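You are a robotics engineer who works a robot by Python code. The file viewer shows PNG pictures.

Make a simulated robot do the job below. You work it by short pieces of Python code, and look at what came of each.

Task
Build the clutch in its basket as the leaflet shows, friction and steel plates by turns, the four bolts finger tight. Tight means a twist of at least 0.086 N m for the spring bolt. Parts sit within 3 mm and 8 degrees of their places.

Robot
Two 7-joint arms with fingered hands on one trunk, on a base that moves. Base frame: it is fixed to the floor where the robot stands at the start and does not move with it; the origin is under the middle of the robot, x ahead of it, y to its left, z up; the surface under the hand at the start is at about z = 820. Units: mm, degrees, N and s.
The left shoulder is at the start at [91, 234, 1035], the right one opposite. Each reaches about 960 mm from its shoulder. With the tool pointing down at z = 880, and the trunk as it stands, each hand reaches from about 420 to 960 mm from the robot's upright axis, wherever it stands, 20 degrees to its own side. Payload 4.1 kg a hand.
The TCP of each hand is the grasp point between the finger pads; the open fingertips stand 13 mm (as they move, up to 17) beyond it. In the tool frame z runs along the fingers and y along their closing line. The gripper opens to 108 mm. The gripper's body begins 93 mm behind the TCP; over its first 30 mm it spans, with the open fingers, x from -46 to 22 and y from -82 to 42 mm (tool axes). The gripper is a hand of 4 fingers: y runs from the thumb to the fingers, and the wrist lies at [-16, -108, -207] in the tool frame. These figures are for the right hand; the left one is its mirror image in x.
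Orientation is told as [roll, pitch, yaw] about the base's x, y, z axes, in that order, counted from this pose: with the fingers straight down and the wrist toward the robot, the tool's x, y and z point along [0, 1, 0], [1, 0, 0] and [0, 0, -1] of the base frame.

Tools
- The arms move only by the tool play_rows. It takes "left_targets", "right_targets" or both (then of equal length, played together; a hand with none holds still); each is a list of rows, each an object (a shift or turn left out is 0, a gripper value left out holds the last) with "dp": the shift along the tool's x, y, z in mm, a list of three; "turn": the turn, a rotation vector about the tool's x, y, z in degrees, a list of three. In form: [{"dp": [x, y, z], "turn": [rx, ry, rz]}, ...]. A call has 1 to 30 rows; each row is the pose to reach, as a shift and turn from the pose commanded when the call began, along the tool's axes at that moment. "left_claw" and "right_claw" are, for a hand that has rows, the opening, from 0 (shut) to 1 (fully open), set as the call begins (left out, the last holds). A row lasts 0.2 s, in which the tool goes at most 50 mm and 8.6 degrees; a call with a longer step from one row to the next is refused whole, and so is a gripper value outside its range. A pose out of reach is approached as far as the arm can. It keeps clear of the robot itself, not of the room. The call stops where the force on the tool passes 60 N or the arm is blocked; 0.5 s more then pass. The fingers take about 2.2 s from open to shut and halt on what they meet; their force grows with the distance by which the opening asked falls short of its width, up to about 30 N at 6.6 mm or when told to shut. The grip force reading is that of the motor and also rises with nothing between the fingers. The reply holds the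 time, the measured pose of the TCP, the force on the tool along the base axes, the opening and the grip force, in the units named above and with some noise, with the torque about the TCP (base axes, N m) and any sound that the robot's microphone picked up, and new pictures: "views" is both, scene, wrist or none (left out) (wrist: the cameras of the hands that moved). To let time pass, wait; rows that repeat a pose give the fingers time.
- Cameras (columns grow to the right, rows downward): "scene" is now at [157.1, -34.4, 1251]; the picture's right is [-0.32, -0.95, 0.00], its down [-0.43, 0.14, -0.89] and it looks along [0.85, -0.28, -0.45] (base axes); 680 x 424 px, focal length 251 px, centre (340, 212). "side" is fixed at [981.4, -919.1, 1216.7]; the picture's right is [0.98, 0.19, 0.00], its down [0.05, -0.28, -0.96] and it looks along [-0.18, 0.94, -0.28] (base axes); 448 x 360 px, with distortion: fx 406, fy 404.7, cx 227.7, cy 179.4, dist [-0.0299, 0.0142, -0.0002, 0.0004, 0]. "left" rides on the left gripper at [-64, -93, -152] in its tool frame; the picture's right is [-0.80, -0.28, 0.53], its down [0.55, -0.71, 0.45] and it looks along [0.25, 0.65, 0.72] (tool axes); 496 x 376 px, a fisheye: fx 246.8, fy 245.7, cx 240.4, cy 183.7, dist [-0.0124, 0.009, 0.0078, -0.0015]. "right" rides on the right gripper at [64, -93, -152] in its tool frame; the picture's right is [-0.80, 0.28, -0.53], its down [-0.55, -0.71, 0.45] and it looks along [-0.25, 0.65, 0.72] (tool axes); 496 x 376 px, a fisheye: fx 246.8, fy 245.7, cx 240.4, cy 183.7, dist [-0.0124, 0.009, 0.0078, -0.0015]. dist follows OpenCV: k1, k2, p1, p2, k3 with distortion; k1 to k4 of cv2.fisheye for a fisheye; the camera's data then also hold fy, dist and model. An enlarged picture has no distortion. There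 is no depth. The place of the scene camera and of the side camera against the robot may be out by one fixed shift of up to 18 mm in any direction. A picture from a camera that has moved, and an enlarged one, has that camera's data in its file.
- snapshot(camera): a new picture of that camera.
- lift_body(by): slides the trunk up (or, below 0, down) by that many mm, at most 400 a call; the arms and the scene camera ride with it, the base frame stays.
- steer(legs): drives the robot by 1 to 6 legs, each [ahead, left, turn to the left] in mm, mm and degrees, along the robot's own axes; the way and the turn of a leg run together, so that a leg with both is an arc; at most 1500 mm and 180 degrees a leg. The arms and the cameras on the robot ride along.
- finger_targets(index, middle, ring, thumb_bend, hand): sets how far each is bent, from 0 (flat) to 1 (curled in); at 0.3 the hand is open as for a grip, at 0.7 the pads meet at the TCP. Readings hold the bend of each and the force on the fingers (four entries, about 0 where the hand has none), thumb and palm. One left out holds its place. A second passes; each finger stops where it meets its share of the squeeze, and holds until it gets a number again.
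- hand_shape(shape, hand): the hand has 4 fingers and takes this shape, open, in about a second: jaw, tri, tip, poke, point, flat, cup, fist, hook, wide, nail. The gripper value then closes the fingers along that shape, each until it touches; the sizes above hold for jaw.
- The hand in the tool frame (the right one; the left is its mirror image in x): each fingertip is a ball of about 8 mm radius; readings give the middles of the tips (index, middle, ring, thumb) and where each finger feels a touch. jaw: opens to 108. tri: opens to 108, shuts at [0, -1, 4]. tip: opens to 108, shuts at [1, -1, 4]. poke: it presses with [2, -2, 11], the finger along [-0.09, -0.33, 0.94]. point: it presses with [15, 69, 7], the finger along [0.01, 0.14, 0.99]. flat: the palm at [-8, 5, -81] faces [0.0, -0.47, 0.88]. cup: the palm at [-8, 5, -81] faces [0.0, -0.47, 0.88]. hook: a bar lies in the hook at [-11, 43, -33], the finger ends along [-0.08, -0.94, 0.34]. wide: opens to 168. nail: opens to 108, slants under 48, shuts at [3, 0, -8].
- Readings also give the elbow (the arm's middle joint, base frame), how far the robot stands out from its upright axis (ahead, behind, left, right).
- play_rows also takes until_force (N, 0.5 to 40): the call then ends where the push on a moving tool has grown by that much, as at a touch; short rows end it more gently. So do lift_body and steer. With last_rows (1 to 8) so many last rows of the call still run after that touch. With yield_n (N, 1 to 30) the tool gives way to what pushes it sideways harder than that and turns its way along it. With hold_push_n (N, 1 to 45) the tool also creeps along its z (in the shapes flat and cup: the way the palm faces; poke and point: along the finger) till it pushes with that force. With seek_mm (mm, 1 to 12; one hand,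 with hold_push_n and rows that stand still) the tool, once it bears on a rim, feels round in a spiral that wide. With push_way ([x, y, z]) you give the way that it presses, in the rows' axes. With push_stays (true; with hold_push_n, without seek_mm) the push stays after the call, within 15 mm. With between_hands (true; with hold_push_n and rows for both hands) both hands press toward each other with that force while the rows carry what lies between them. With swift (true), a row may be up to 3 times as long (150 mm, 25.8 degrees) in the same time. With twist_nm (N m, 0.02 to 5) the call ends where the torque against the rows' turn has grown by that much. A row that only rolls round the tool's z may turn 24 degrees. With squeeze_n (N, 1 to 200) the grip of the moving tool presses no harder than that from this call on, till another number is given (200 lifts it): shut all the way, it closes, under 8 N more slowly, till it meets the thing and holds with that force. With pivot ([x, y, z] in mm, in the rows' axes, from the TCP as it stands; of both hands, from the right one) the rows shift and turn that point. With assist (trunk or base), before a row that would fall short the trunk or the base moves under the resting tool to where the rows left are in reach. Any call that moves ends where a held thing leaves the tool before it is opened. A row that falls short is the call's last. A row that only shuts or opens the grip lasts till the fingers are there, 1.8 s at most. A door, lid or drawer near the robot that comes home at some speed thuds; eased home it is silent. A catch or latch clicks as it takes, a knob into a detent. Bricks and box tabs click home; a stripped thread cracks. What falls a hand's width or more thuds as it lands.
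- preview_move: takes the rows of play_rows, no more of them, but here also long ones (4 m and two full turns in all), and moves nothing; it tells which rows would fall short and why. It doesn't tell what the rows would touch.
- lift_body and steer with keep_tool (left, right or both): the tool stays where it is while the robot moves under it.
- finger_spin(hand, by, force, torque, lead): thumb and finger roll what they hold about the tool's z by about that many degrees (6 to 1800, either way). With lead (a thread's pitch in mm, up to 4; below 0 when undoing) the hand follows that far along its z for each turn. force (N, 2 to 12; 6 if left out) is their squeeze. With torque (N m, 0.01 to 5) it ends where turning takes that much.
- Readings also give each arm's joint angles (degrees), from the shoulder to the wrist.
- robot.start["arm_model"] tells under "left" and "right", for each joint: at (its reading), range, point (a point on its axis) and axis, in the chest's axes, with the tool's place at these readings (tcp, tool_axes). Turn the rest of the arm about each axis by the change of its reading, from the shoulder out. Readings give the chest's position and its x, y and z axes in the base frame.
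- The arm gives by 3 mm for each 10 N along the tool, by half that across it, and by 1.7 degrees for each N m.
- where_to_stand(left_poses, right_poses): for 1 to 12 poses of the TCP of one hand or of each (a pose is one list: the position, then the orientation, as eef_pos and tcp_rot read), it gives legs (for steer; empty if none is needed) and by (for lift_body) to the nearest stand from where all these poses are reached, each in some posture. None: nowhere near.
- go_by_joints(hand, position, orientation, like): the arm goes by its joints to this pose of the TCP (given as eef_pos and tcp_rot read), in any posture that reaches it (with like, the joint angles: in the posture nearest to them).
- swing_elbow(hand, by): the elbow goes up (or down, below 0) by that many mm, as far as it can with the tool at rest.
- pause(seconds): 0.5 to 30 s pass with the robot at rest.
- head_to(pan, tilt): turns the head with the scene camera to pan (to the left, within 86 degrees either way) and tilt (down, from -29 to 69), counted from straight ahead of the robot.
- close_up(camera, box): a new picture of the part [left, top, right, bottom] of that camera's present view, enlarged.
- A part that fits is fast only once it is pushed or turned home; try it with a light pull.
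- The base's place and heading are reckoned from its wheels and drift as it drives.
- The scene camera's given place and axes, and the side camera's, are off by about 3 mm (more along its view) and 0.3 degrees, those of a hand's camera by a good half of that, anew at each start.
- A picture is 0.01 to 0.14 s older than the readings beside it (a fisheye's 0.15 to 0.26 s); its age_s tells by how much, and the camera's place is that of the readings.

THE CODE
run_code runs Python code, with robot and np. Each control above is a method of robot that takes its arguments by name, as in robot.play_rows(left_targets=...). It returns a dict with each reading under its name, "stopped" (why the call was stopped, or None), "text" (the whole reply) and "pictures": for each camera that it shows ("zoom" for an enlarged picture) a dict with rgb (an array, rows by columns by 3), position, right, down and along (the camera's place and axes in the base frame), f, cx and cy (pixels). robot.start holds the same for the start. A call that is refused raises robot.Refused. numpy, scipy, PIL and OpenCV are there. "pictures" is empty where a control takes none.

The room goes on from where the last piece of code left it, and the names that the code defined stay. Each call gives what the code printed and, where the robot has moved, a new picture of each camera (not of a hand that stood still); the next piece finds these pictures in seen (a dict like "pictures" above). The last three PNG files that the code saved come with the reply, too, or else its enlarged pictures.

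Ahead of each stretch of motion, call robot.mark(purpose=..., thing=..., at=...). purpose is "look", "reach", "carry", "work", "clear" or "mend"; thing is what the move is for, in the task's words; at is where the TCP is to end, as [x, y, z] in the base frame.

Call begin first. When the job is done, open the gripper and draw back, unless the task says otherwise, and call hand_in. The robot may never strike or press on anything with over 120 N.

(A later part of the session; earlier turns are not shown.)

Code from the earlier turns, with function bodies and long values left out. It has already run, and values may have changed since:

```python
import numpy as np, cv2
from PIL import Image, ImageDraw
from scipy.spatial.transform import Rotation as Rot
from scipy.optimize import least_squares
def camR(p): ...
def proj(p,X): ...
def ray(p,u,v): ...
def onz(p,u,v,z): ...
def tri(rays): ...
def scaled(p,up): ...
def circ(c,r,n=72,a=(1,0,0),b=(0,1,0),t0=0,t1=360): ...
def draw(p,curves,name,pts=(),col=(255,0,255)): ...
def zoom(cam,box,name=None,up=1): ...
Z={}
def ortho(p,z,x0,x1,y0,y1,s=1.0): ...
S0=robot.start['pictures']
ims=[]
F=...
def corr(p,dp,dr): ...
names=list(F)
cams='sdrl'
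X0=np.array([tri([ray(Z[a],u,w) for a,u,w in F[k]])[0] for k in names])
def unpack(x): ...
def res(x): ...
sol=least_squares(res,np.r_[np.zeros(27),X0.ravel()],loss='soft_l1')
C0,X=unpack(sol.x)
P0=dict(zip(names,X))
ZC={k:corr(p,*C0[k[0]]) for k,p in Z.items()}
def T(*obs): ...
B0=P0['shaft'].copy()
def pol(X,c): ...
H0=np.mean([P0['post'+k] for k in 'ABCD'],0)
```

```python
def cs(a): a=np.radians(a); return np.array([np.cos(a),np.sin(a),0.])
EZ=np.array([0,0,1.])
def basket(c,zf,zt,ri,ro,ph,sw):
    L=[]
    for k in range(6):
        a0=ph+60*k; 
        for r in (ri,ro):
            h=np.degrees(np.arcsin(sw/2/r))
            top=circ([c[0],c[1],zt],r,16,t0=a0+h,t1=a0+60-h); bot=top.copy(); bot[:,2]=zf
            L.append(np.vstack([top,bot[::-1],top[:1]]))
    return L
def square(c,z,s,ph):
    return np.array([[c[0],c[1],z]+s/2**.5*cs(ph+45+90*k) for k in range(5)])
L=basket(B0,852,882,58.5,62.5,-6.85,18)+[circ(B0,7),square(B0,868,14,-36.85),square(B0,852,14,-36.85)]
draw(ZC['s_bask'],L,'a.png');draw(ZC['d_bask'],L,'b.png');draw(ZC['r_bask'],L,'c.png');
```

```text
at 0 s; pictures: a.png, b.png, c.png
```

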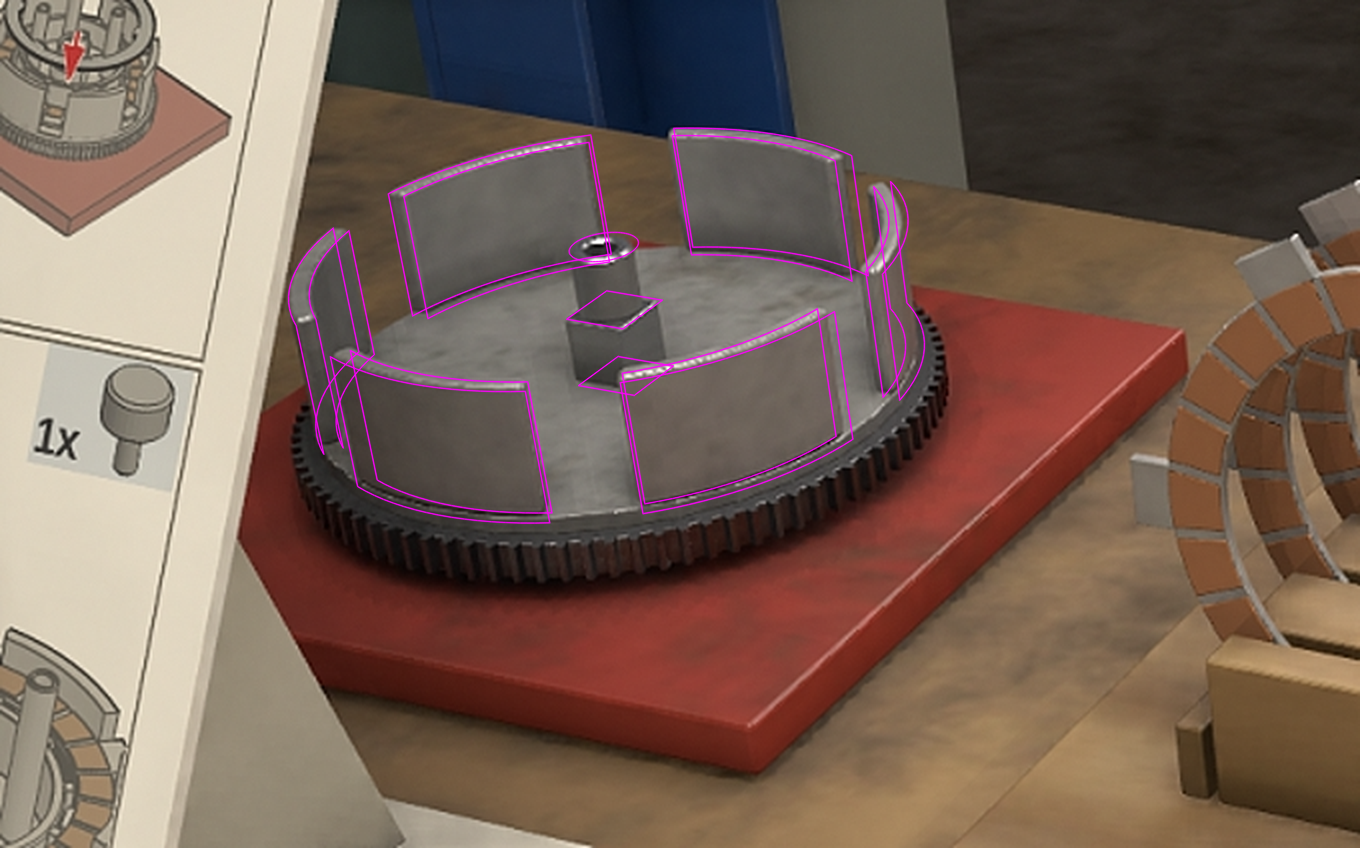

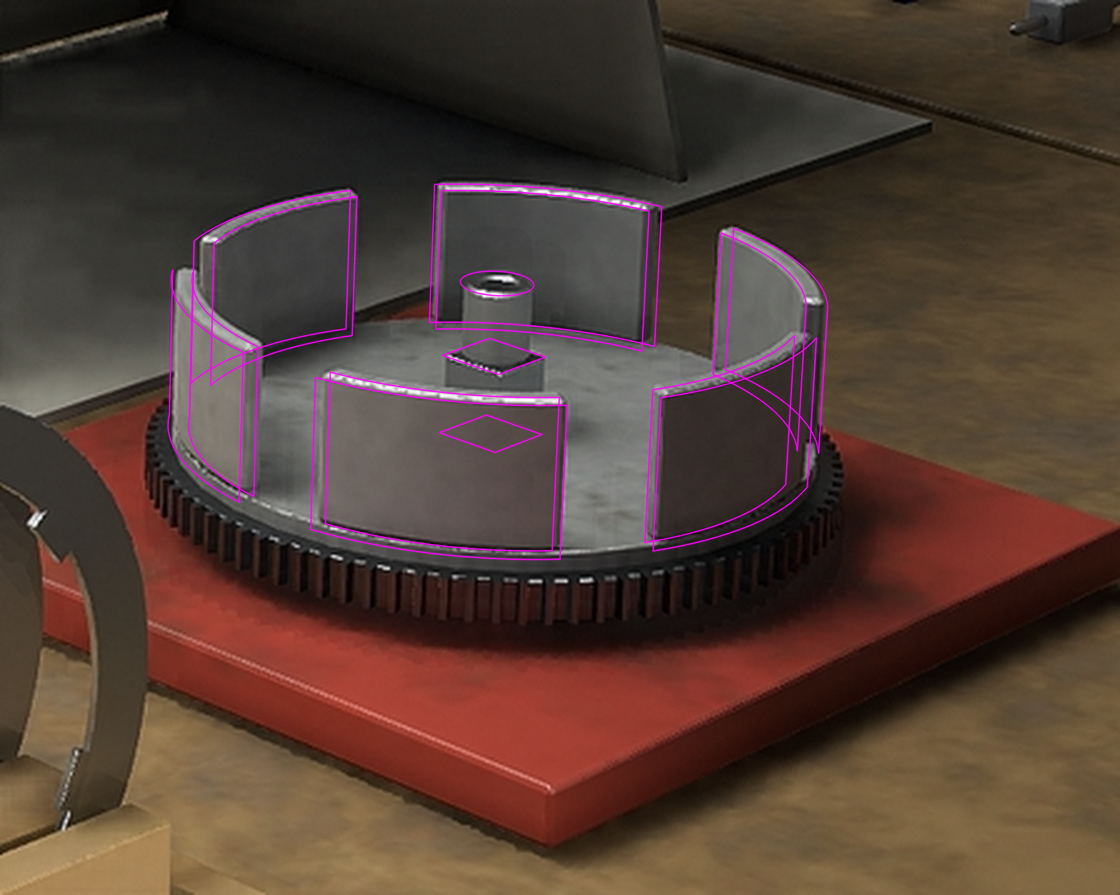

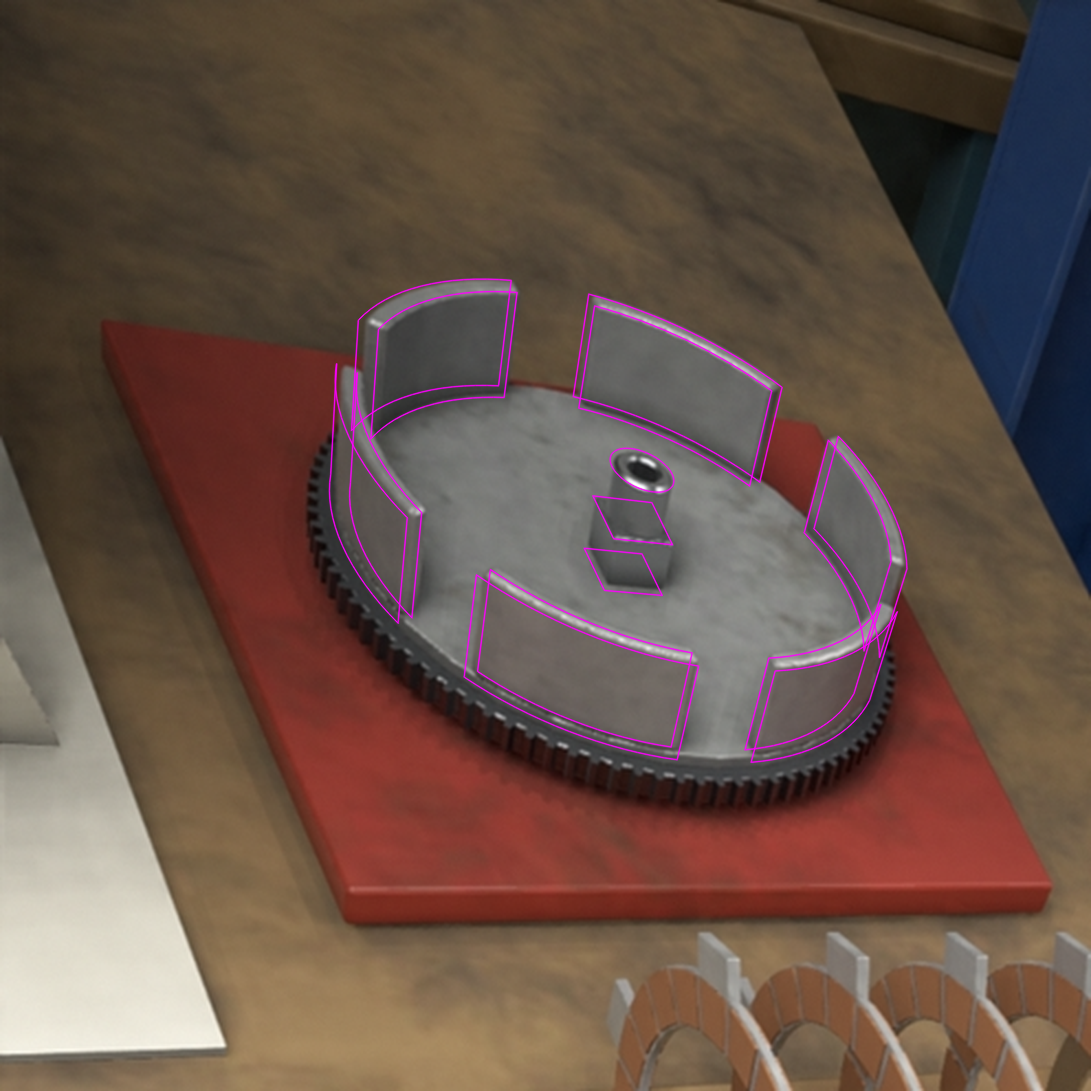

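```python
U=cs(-38.2); V=cs(51.8); O=np.array([350,-140,0.])
def uv(X): d=np.array(X)-O; return np.array([d@U,d@V,d[2]])
def xy(u,v,z): return O+u*U+v*V+z*EZ
for nm,obs in {'f1 right-top tab, upper corner':[('s_rack',622,305),('d_rack',273,115),('r_rack',374,502)],
 'f1 right-top tab, lower corner':[('s_rack',670,337),('d_rack',232,150),('r_rack',392,581)],
 'f4 right-top tab, upper corner':[('s_rack',748,177),('d_rack',462,194),('r_rack',737,472)],
 'f4 right-top tab, lower corner':[('s_rack',795,209),('d_rack',419,234),('r_rack',754,541)],
 'f1 right tab, upper':[('s_rack',786,536),('d_rack',143,357),('r_rack',391,827)],
 'f1 left-top tab upper':[('s_rack',411,270),('d_rack',449,68),('r_rack',276,265)],
 'rack NR top':[('s_rack',698,671),('r_rack',265,838)],
 'rack NL top':[('s_rack',343,607),('r_rack',111,467)],
 'rack rail NR bottom':[('s_rack',724,794),('d_rack',167,588),('r_rack',250,938)],
 'rack rail FR top':[('s_rack',962,416),('d_rack',612,796),('r_rack',929,768)],
 }.items():
    X,e=T(*obs); print(nm,X,uv(X),e)
for k in P0: print(k,uv(P0[k]))
```

```text
f1 right-top tab, upper corner [ 745.02 -162.64  946.09] [324.44 226.49 946.09] [0.78 0.42 0.78]
f1 right-top tab, lower corner [ 737.77 -171.83  940.07] [324.41 214.78 940.07] [0.7  0.42 0.79]
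f4 right-top tab, upper corner [ 801.16 -206.88  946.  ] [395.91 226.44 946.  ] [0.92 0.46 0.95]
f4 right-top tab, lower corner [ 794.06 -216.59  939.64] [396.34 214.42 939.64] [0.53 0.32 0.59]
f1 right tab, upper [ 721.59 -192.38  895.64] [324.41 188.63 895.64] [0.31 0.24 0.24]
f1 left-top tab upper [ 776.96 -122.59  946.47] [324.77 277.72 946.47] [0.05 0.17 0.19]
rack NR top [ 723.67 -171.69  863.1 ] [313.25 206.18 863.1 ] [0.33 0.33]
rack NL top [ 780.67 -100.57  860.  ] [314.06 297.32 860.  ] [0.17 0.17]
rack rail NR bottom [ 720.05 -176.65  830.34] [313.47 200.04 830.34] [0.54 0.58 0.35]
rack rail FR top [ 849.56 -278.95  844.11] [478.51 199.74 844.11] [0.21 0.07 0.2 ]
postA [363.67 104.6  878.43]
postB [403.06 107.56 878.46]
postC [406.11  68.25 878.37]
postD [366.78  65.27 878.46]
shaft [384.41 478.93 882.95]
redNR [300.53 391.32 833.74]
redFR [473.5  395.41 833.91]
sleeve [285.94  84.24 842.42]
sprL [ 60.45 309.76 857.78]
sprM [146.55 201.71 857.72]
sprN [ 95.71  41.2  857.2 ]
sprF [227.64  37.99 857.13]
push [133.46 172.34 851.08]
b1 [ 63.36 266.74 852.59]
b2 [ 63.38 207.23 852.2 ]
b3 [ 63.02 147.38 851.95]
b4 [ 63.49  87.6  851.82]
washer [132.5   89.22 832.37]
peg1 [272.66 132.36 835.77]
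peg2 [212.92 132.39 835.82]
peg3 [213.15  72.6  835.33]
at 0 s; pictures: none, as the robot has not moved
```

```python
def fric_outline(c,a,b,ro=55,ri=44,rt=63,tw=14,ph=0):
    a=np.array(a);b=np.array(b);c=np.array(c)
    L=[circ(c,ro,72,a,b),circ(c,ri,72,a,b)]
    for k in range(6):
        t=np.radians(ph+60*k); e=np.cos(t)*a+np.sin(t)*b; n=-np.sin(t)*a+np.cos(t)*b
        L.append(np.array([c+e*(ro-.5)+n*tw/2,c+e*rt+n*tw/2,c+e*rt-n*tw/2,c+e*(ro-.5)-n*tw/2]))
    return L
def steel_outline(c,a,b,ro=55,ri=44,rt=41.5,tw=12,ph=0):
    a=np.array(a);b=np.array(b);c=np.array(c)
    L=[circ(c,ro,72,a,b),circ(c,ri,72,a,b)]
    for k in range(6):
        t=np.radians(ph+60*k); e=np.cos(t)*a+np.sin(t)*b; n=-np.sin(t)*a+np.cos(t)*b
        r0=np.sqrt(ri**2-tw*tw/4)
        L.append(np.array([c+e*r0+n*tw/2,c+e*rt+n*tw/2,c+e*rt-n*tw/2,c+e*r0-n*tw/2]))
    return L
L=fric_outline(xy(323,252.1,889),V,EZ)+[(c,(0,255,255)) for c in steel_outline(xy(467.4,252.1,885),V,EZ)]
draw(ZC['s_rack'],L,'a.png');draw(ZC['d_rack'],L,'b.png');draw(ZC['r_rack'],L,'c.png');
```

```text
at 0 s; pictures: a.png, b.png, c.png
```

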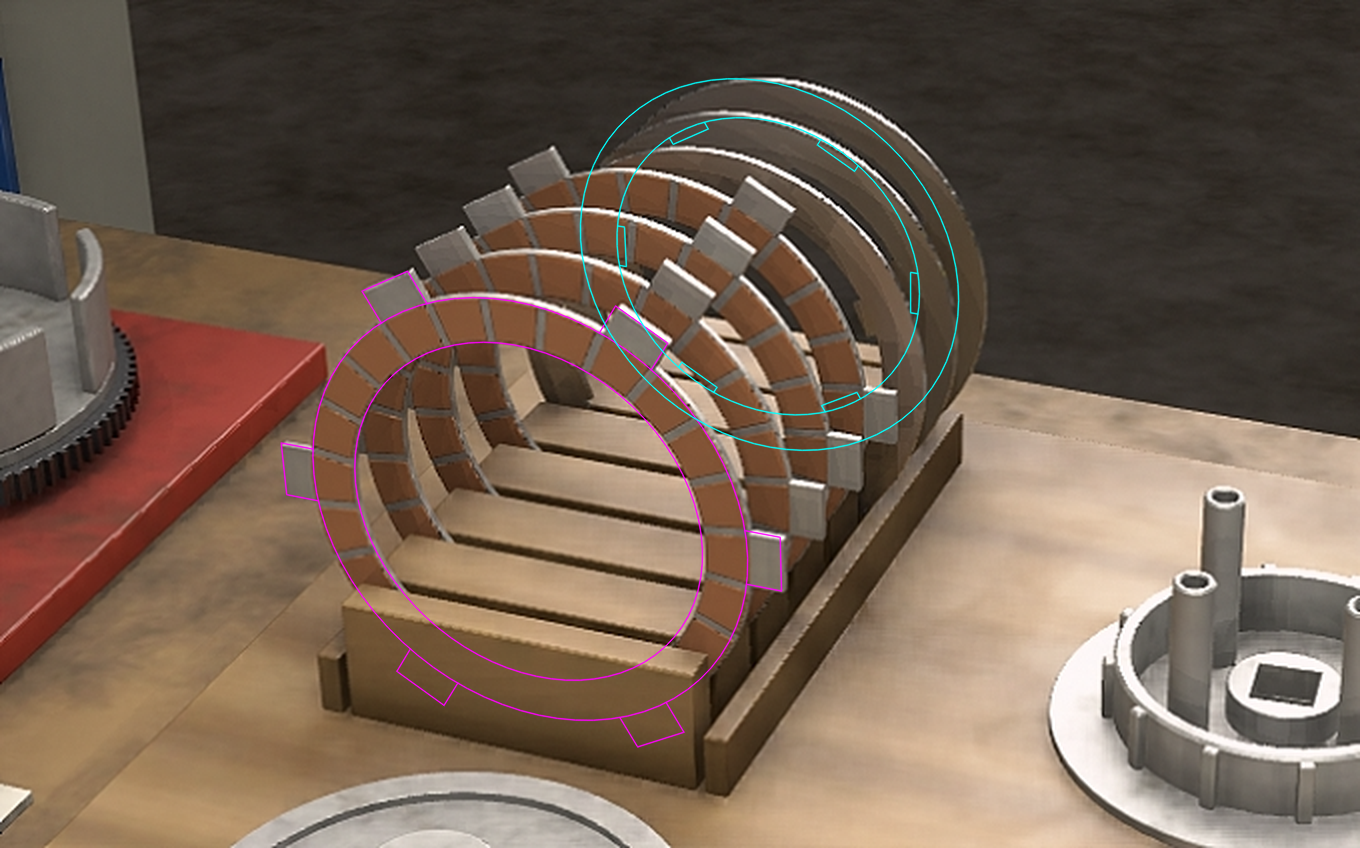

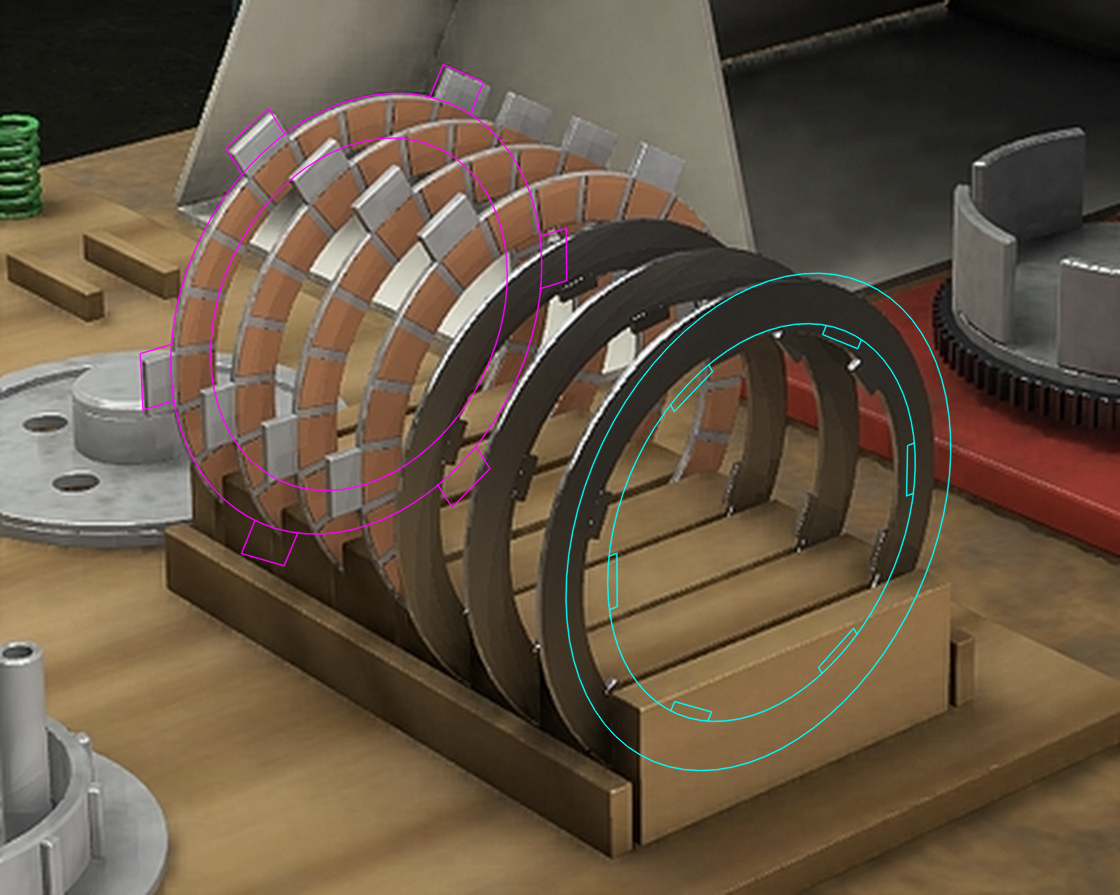

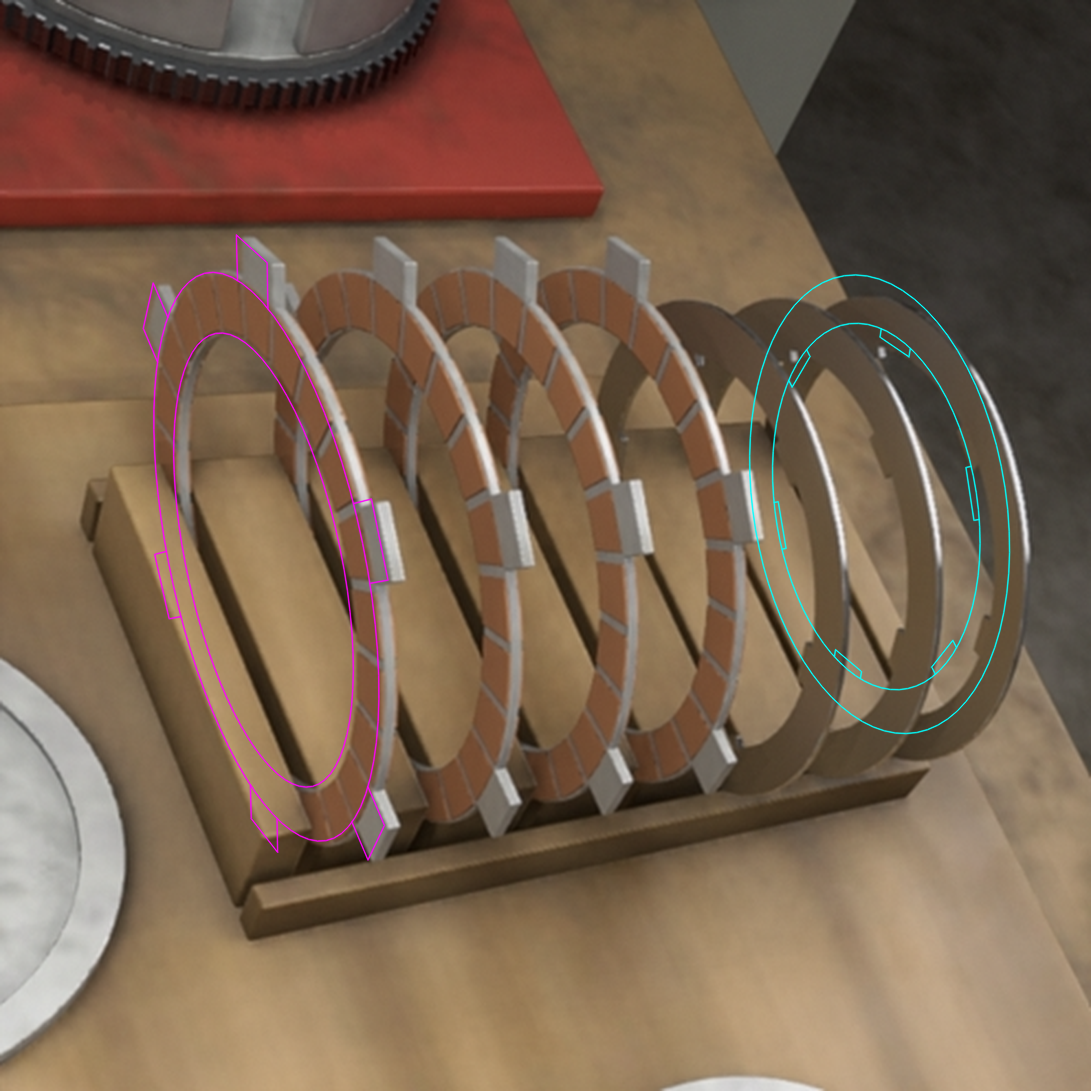

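```python
def planeview(p,c,a,b,half,s):
    n=int(2*half*s); t=(np.arange(n)+.5)/s-half
    A,Bm=np.meshgrid(t,-t)
    P=np.array(c)+A.reshape(-1,1)*np.array(a)+Bm.reshape(-1,1)*np.array(b)
    q=(proj(p,P)-0.5).reshape(n,n,2).astype(np.float32)
    return cv2.remap(p['rgb'],q[...,0],q[...,1],cv2.INTER_CUBIC)
def polgrid(im,half,s,rs,angs):
    im=im.copy(); c=half*s
    for r in rs: cv2.circle(im,(int(c*16),int(c*16)),int(r*s*16),(255,0,255),1,cv2.LINE_AA,4)
    for a in angs:
        e=np.array([np.cos(np.radians(a)),-np.sin(np.radians(a))])
        cv2.line(im,tuple((c+e*s*half*.3).astype(int).tolist()),tuple((c+e*s*half*.55).astype(int).tolist()),(0,255,255),1,cv2.LINE_AA)
        cv2.putText(im,str(int(a)),tuple((c+e*s*half*.45).astype(int).tolist()),0,.4,(255,255,0),1)
    return im
Z['d_st']=zoom('side',[205,200,262,262],None,2.5); ZC['d_st']=corr(Z['d_st'],*C0['d'])
ims=[polgrid(planeview(ZC[k],xy(468.4,244.8,885),V,EZ,62,6.5),62,6.5,[55,44],range(0,360,30)) for k in ['d_st','r_rack']]
Image.fromarray(np.hstack(ims)).save('a.png')
ims=[polgrid(planeview(ZC['r_hub'],[H0[0],H0[1],z],[1,0,0],[0,1,0],62,6.5),62,6.5,rs,range(0,360,30)) for z,rs in [(832,[55]),(848,[36,39,42])]]
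Image.fromarray(np.hstack(ims)).save('b.png')
def hub(c,z0,ph,ro=55,zw=18,zb=11,zf=3):
    c=np.array([c[0],c[1],z0])
    L=[circ(c,ro),circ(c+zf*EZ,ro),circ(c+zw*EZ,39),circ(c+zw*EZ,36),circ(c+zf*EZ,39),circ(c+zb*EZ,14),square(c,z0+zb,15,ph)]
    for k in range(4): L.append(circ(c+48.4*EZ+28*cs(ph+45+90*k),4.5,24))
    return L
draw(ZC['d_hub'],hub(H0,830,-33.8),'c.png');
```

```text
at 0 s; pictures: a.png, b.png, c.png
```

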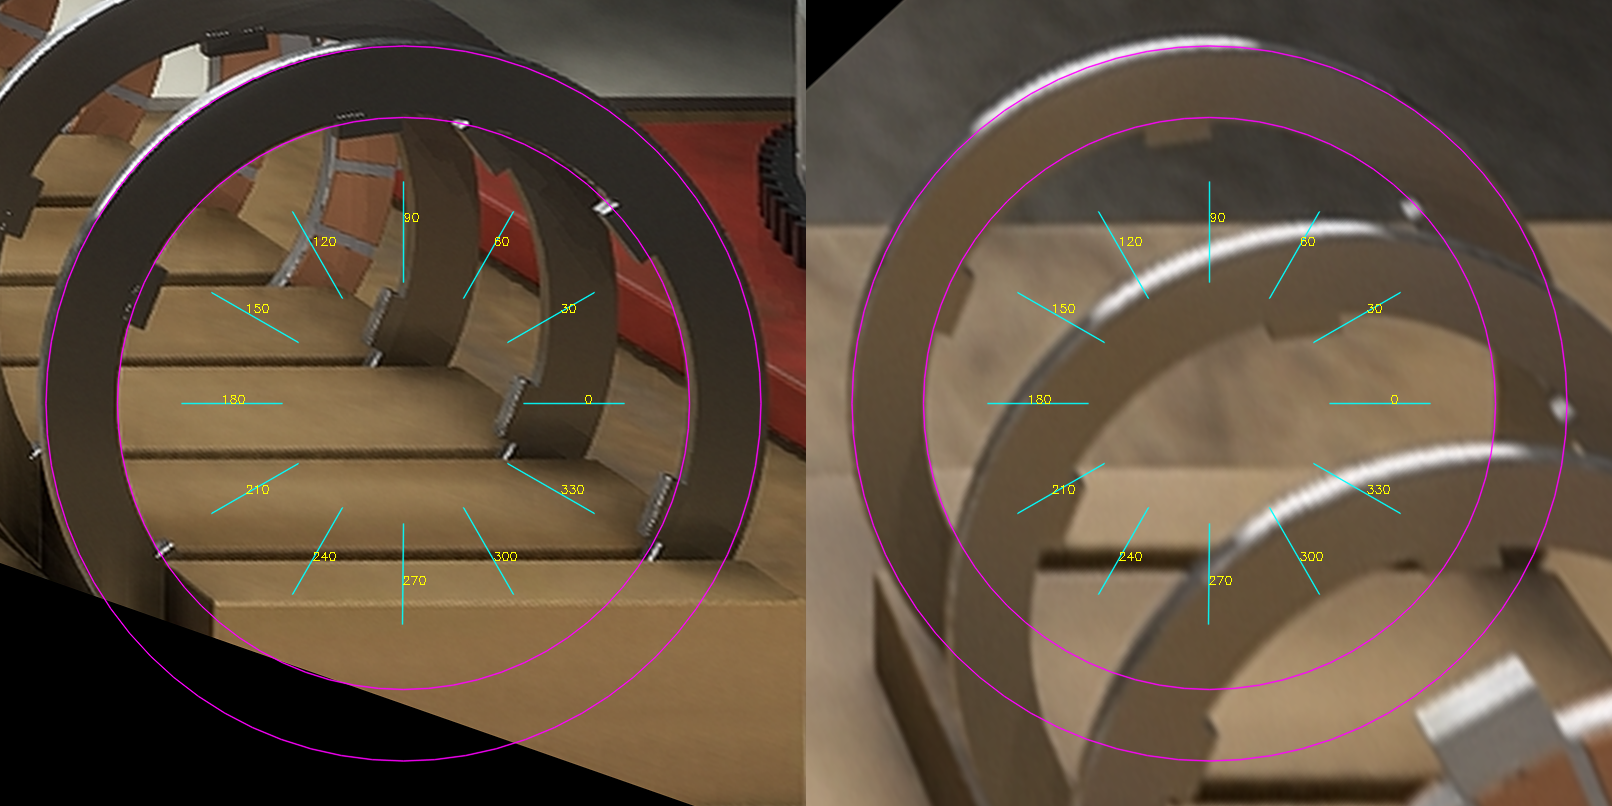

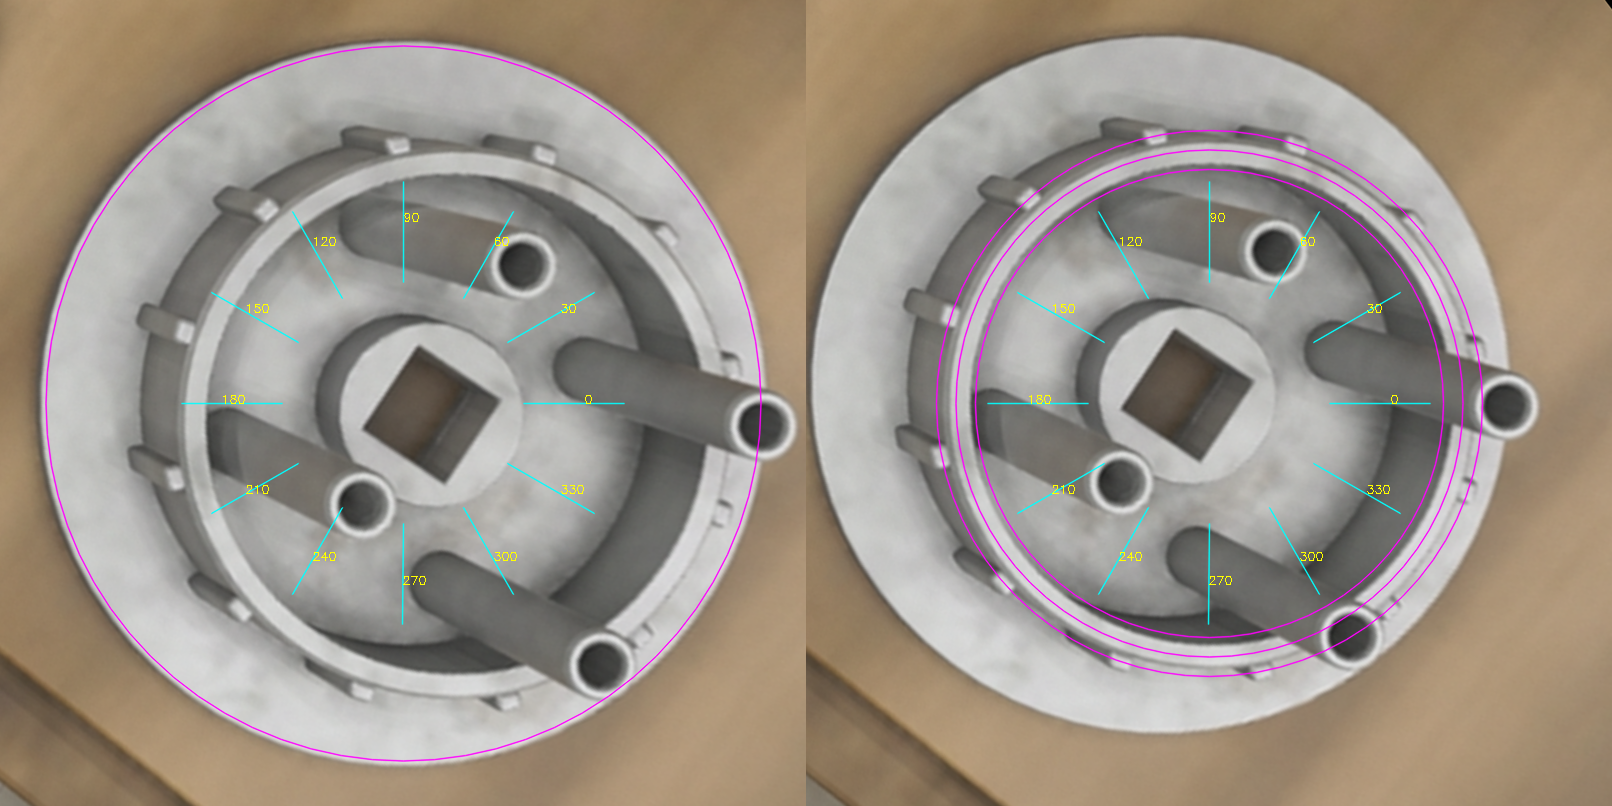

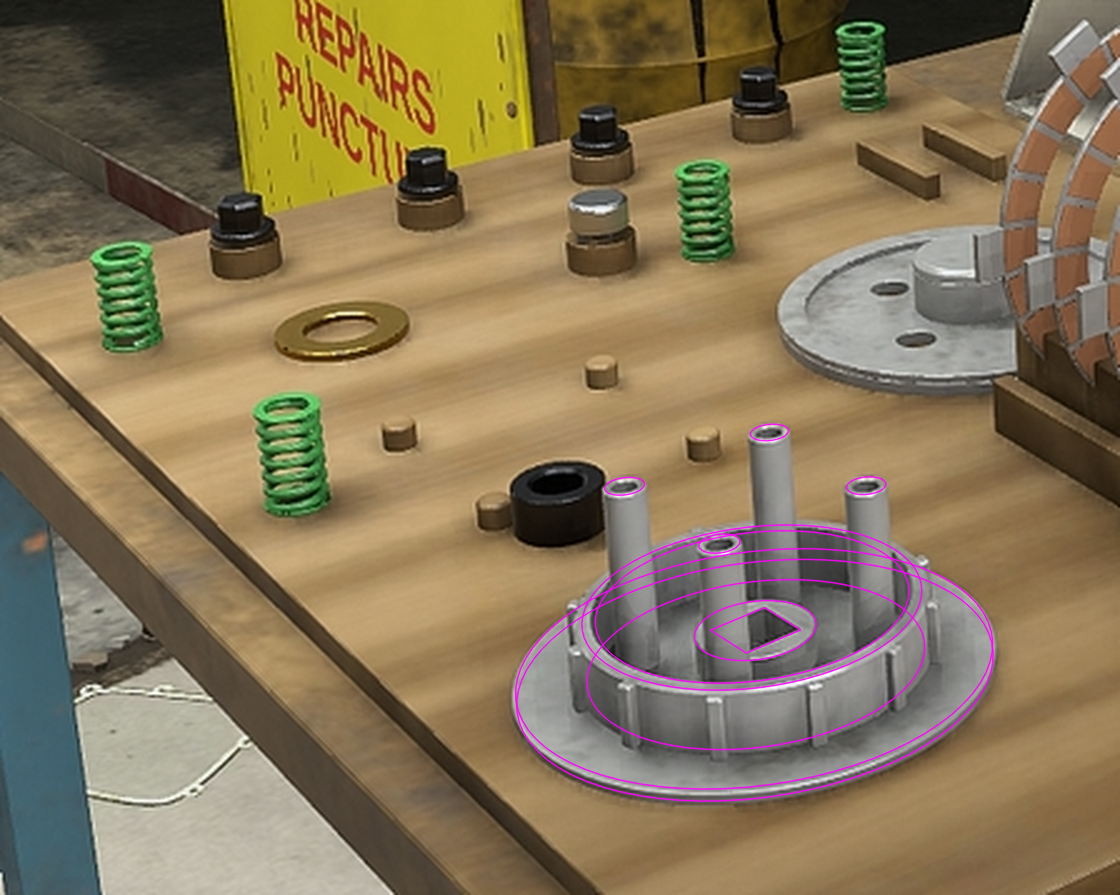

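```python
import time
SC={c:corr(S0[c],*C0[c[0] if c!='side' else 'd']) for c in S0}
def T0(*obs):
    X,e=tri([ray(SC[a],u,w) for a,u,w in obs]); return X,uv(X),e
print('leaflet top right',T0(('scene',241,167),('side',203,114),('left',381,11)))
print('leaflet top left',T0(('scene',114,152),('side',309,104),('left',170,75)))
print('leaflet bottom right',T0(('scene',216,301),('left',402,194)))
for a,u,w in [('scene',266,253),('scene',216,301),('scene',57,277),('scene',365,395),('scene',405,228),('side',322,188),('right',88,129)]: print(a,u,w,uv(onz(SC[a],u,w,824)))
for a,u,w in [('s_bask',400,845)]: print('gusset foot',uv(onz(ZC[a],u,w,826)))
print('gusset',uv(onz(ZC['d_bask'],686,180,826)),uv(onz(ZC['d_bask'],931,125,826)),uv(onz(ZC['r_bask'],58,744,826)),uv(onz(ZC['r_bask'],226,1047,826)))
# base corner
for z in (200,250,300): print(z,[onz(ZC['r_near'],u,w,z) for u,w in [(470,500),(470,740),(205,1090),(160,460)]])
Image.fromarray(S0['scene']['rgb']).resize((1360,848),Image.LANCZOS).save('a.png')
Image.fromarray(S0['side']['rgb']).resize((1120,900),Image.LANCZOS).save('b.png')
Z['s_hand']=zoom('scene',[350,45,470,185],'c.png',2)
```

```text
leaflet top right (array([ 749.06,   -0.66, 1086.32]), array([ 227.44,  356.28, 1086.32]), array([0.65, 1.6 , 1.13]))
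leaflet top left (array([ 994.89,  325.09, 1088.15]), array([ 219.18,  764.3 , 1088.15]), array([1.16, 6.24, 5.66]))
leaflet bottom right (array([632.64,  92.19, 825.21]), array([ 78.53, 357.25, 825.21]), array([0.33, 0.33]))
scene 266 253 [268.64 359.09 824.  ]
scene 216 301 [ 79.74 358.43 824.  ]
scene 57 277 [  8.57 787.75 824.  ]
scene 365 395 [  7.54   2.15 824.  ]
scene 405 228 [545.16   4.59 824.  ]
side 322 188 [266.55 788.73 824.  ]
right 88 129 [269.2 355.3 824. ]
gusset foot [254.26 437.13 826.  ]
gusset [260.91 689.99 826.  ] [273.15 769.29 826.  ] [258.29 437.73 826.  ] [268.18 355.17 826.  ]
200 [array([ 274.47, -125.39,  200.  ]), array([ 127.5 , -268.84,  200.  ]), array([ -40.66, -245.25,  200.  ]), array([248.93, 121.56, 200.  ])]
250 [array([ 285.53, -130.52,  250.  ]), array([ 145.53, -267.16,  250.  ]), array([ -14.65, -244.69,  250.  ]), array([261.2, 104.7, 250. ])]
300 [array([ 296.58, -135.66,  300.  ]), array([ 163.56, -265.48,  300.  ]), array([  11.36, -244.13,  300.  ]), array([273.46,  87.85, 300.  ])]
at 0 s; pictures: a.png, b.png, c.png
```

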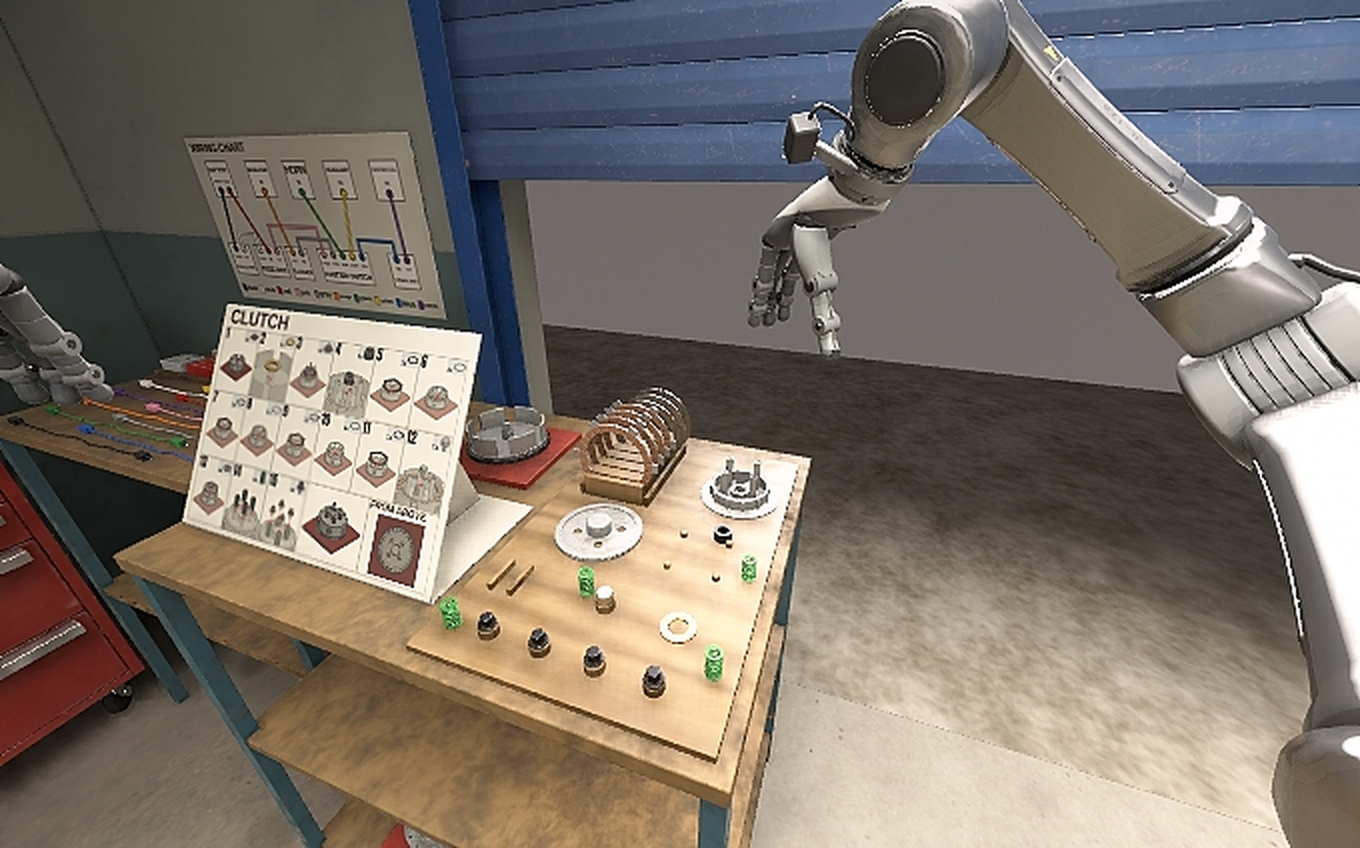

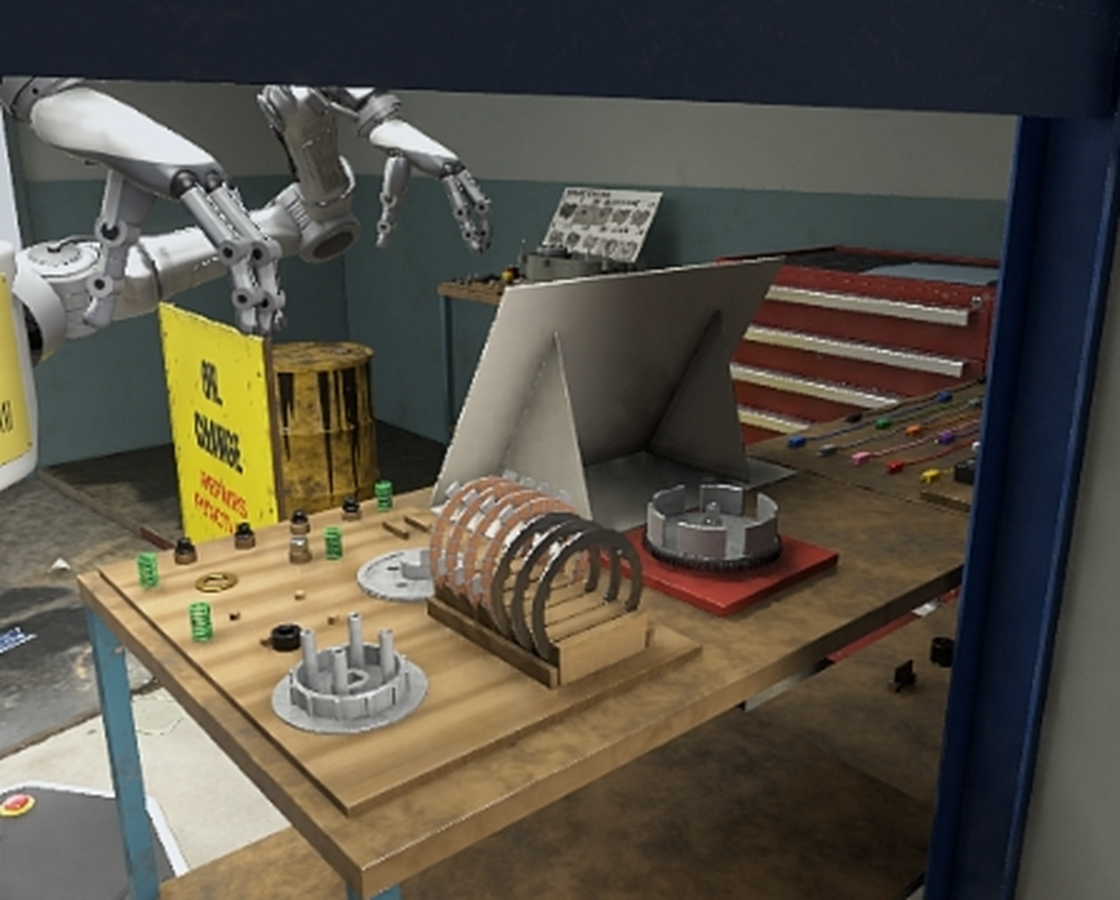

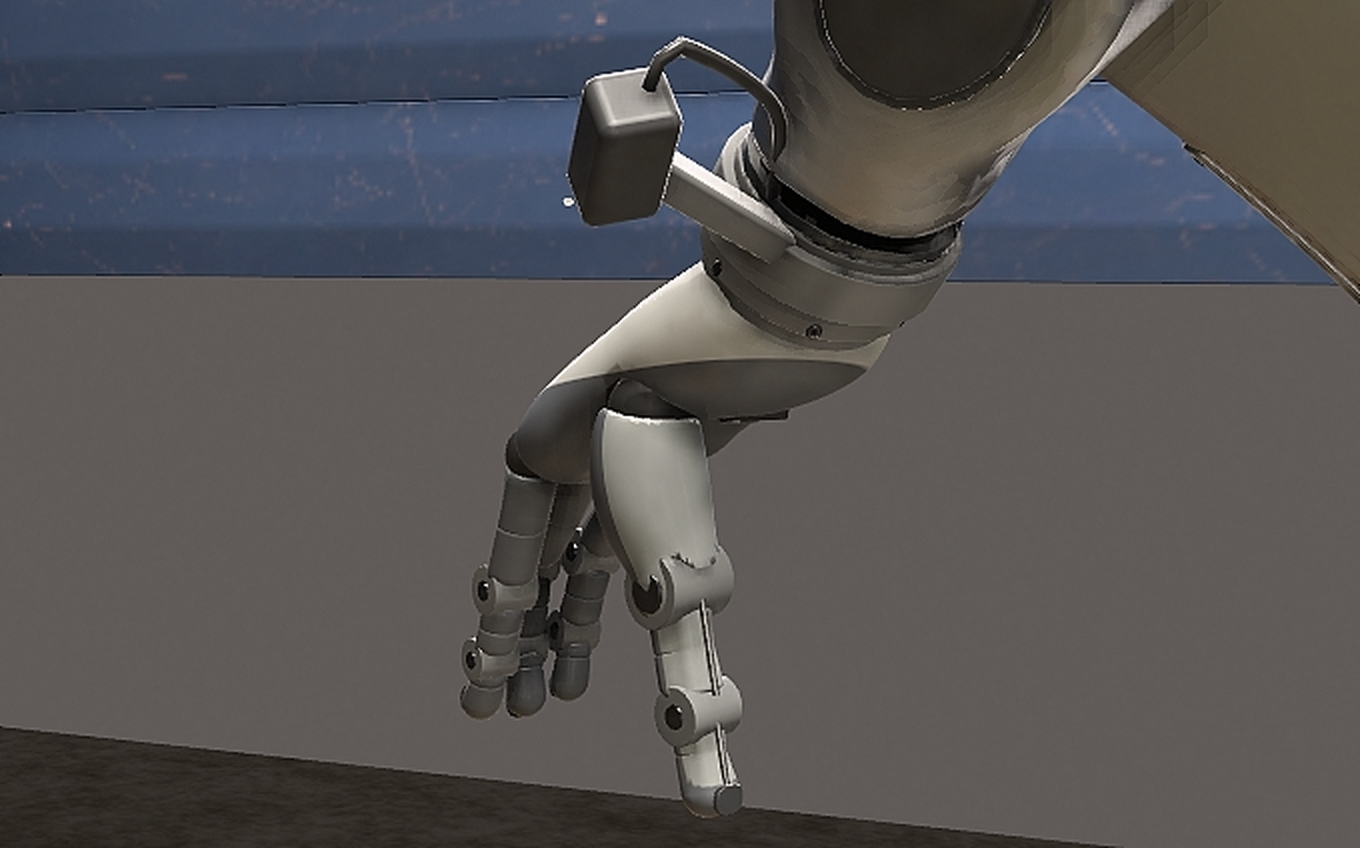

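```python
def plane(p,a,b):
    o,d1=ray(p,*a); _,d2=ray(p,*b); n=np.cross(d1,d2); n/=np.linalg.norm(n); return n,n@o
n1,c1=plane(SC['scene'],(235,90),(600,92.5)); n2,c2=plane(SC['side'],(2,30),(408,46))
for v in (-400,0,400,800):
    A=np.array([n1,n2,V]); X=np.linalg.solve(A,[c1,c2,v+O@V]); print(uv(X))
print('post',T0(('scene',235,90),('side',408,47)))
print('post lower', [uv(onz(SC['side'],u,w,z)) for u,w,z in [(408,47,1200)]])
AM=robot.start['arm_model']
def fk(hand,q):
    m=AM[hand]; pts=[np.array(p,float) for p in m['point']]; ax=[np.array(a,float)/np.linalg.norm(a) for a in m['axis']]
    R=np.eye(3); t=np.zeros(3); P=[];A=[]
    for i in range(7):
        P.append(R@pts[i]+t); A.append(R@ax[i])
        Ri=Rot.from_rotvec(ax[i]*np.radians(q[i]-m['at'][i])).as_matrix()
        t=t+R@(pts[i]-Ri@pts[i]); R=R@Ri
    return R@np.array(m['tcp'])+t, R@np.array(m['tool_axes']).T, np.array(P), np.array(A)
R0=np.array([[0,1,0],[1,0,0],[0,0,-1.]]).T
def rpy2R(rpy): return Rot.from_euler('xyz',rpy,degrees=True).as_matrix()@R0
def R2rpy(R): return Rot.from_matrix(R@R0.T).as_euler('xyz',degrees=True)
s=robot.start
for h in ('left','right'):
    p,R,P,A=fk(h,s[h+'_joint angles']); Cx=np.array(s['chest axes']).T
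    print(Cx@p+s['chest position'],s[h+'_eef_pos'],R2rpy(Cx@R),(Cx@P.T).T+s['chest position'])
print([a for a in dir(robot) if not a.startswith('_')])
```

```text
[ 617.63 -400.   1233.9 ]
[ 620.16   -0.   1234.31]
[ 622.7   400.   1234.73]
[ 625.24  800.   1235.14]
post (array([1185.35,    0.57, 1236.04]), array([ 569.54,  627.05, 1236.04]), array([0.32, 0.32]))
post lower [array([1179.58, -616.19, 1200.  ])]
[ 576.97  282.31 1100.6 ] [579.6, 283.0, 1097.1] [ 0.02 -0.11  0.01] [[  71.1   164.8  1019.06]
 [  92.47  233.2  1035.68]
 [ 154.34  328.69 1051.73]
 [ 317.9   535.57 1108.77]
 [ 368.18  459.39 1170.67]
 [ 468.4   298.41 1307.35]
 [ 501.58  298.43 1263.49]]
[ 595.64 -299.16 1105.86] [599.2, -298.5, 1102.3] [ 0.03 -0.07  0.02] [[  71.1  -166.5  1019.13]
 [  92.67 -234.6  1037.04]
 [ 155.61 -328.57 1056.99]
 [ 320.59 -531.57 1123.43]
 [ 396.   -496.26 1195.8 ]
 [ 487.14 -315.54 1312.64]
 [ 520.31 -315.53 1268.76]]
['Refused', 'start']
at 0 s; pictures: none, as the robot has not moved
```

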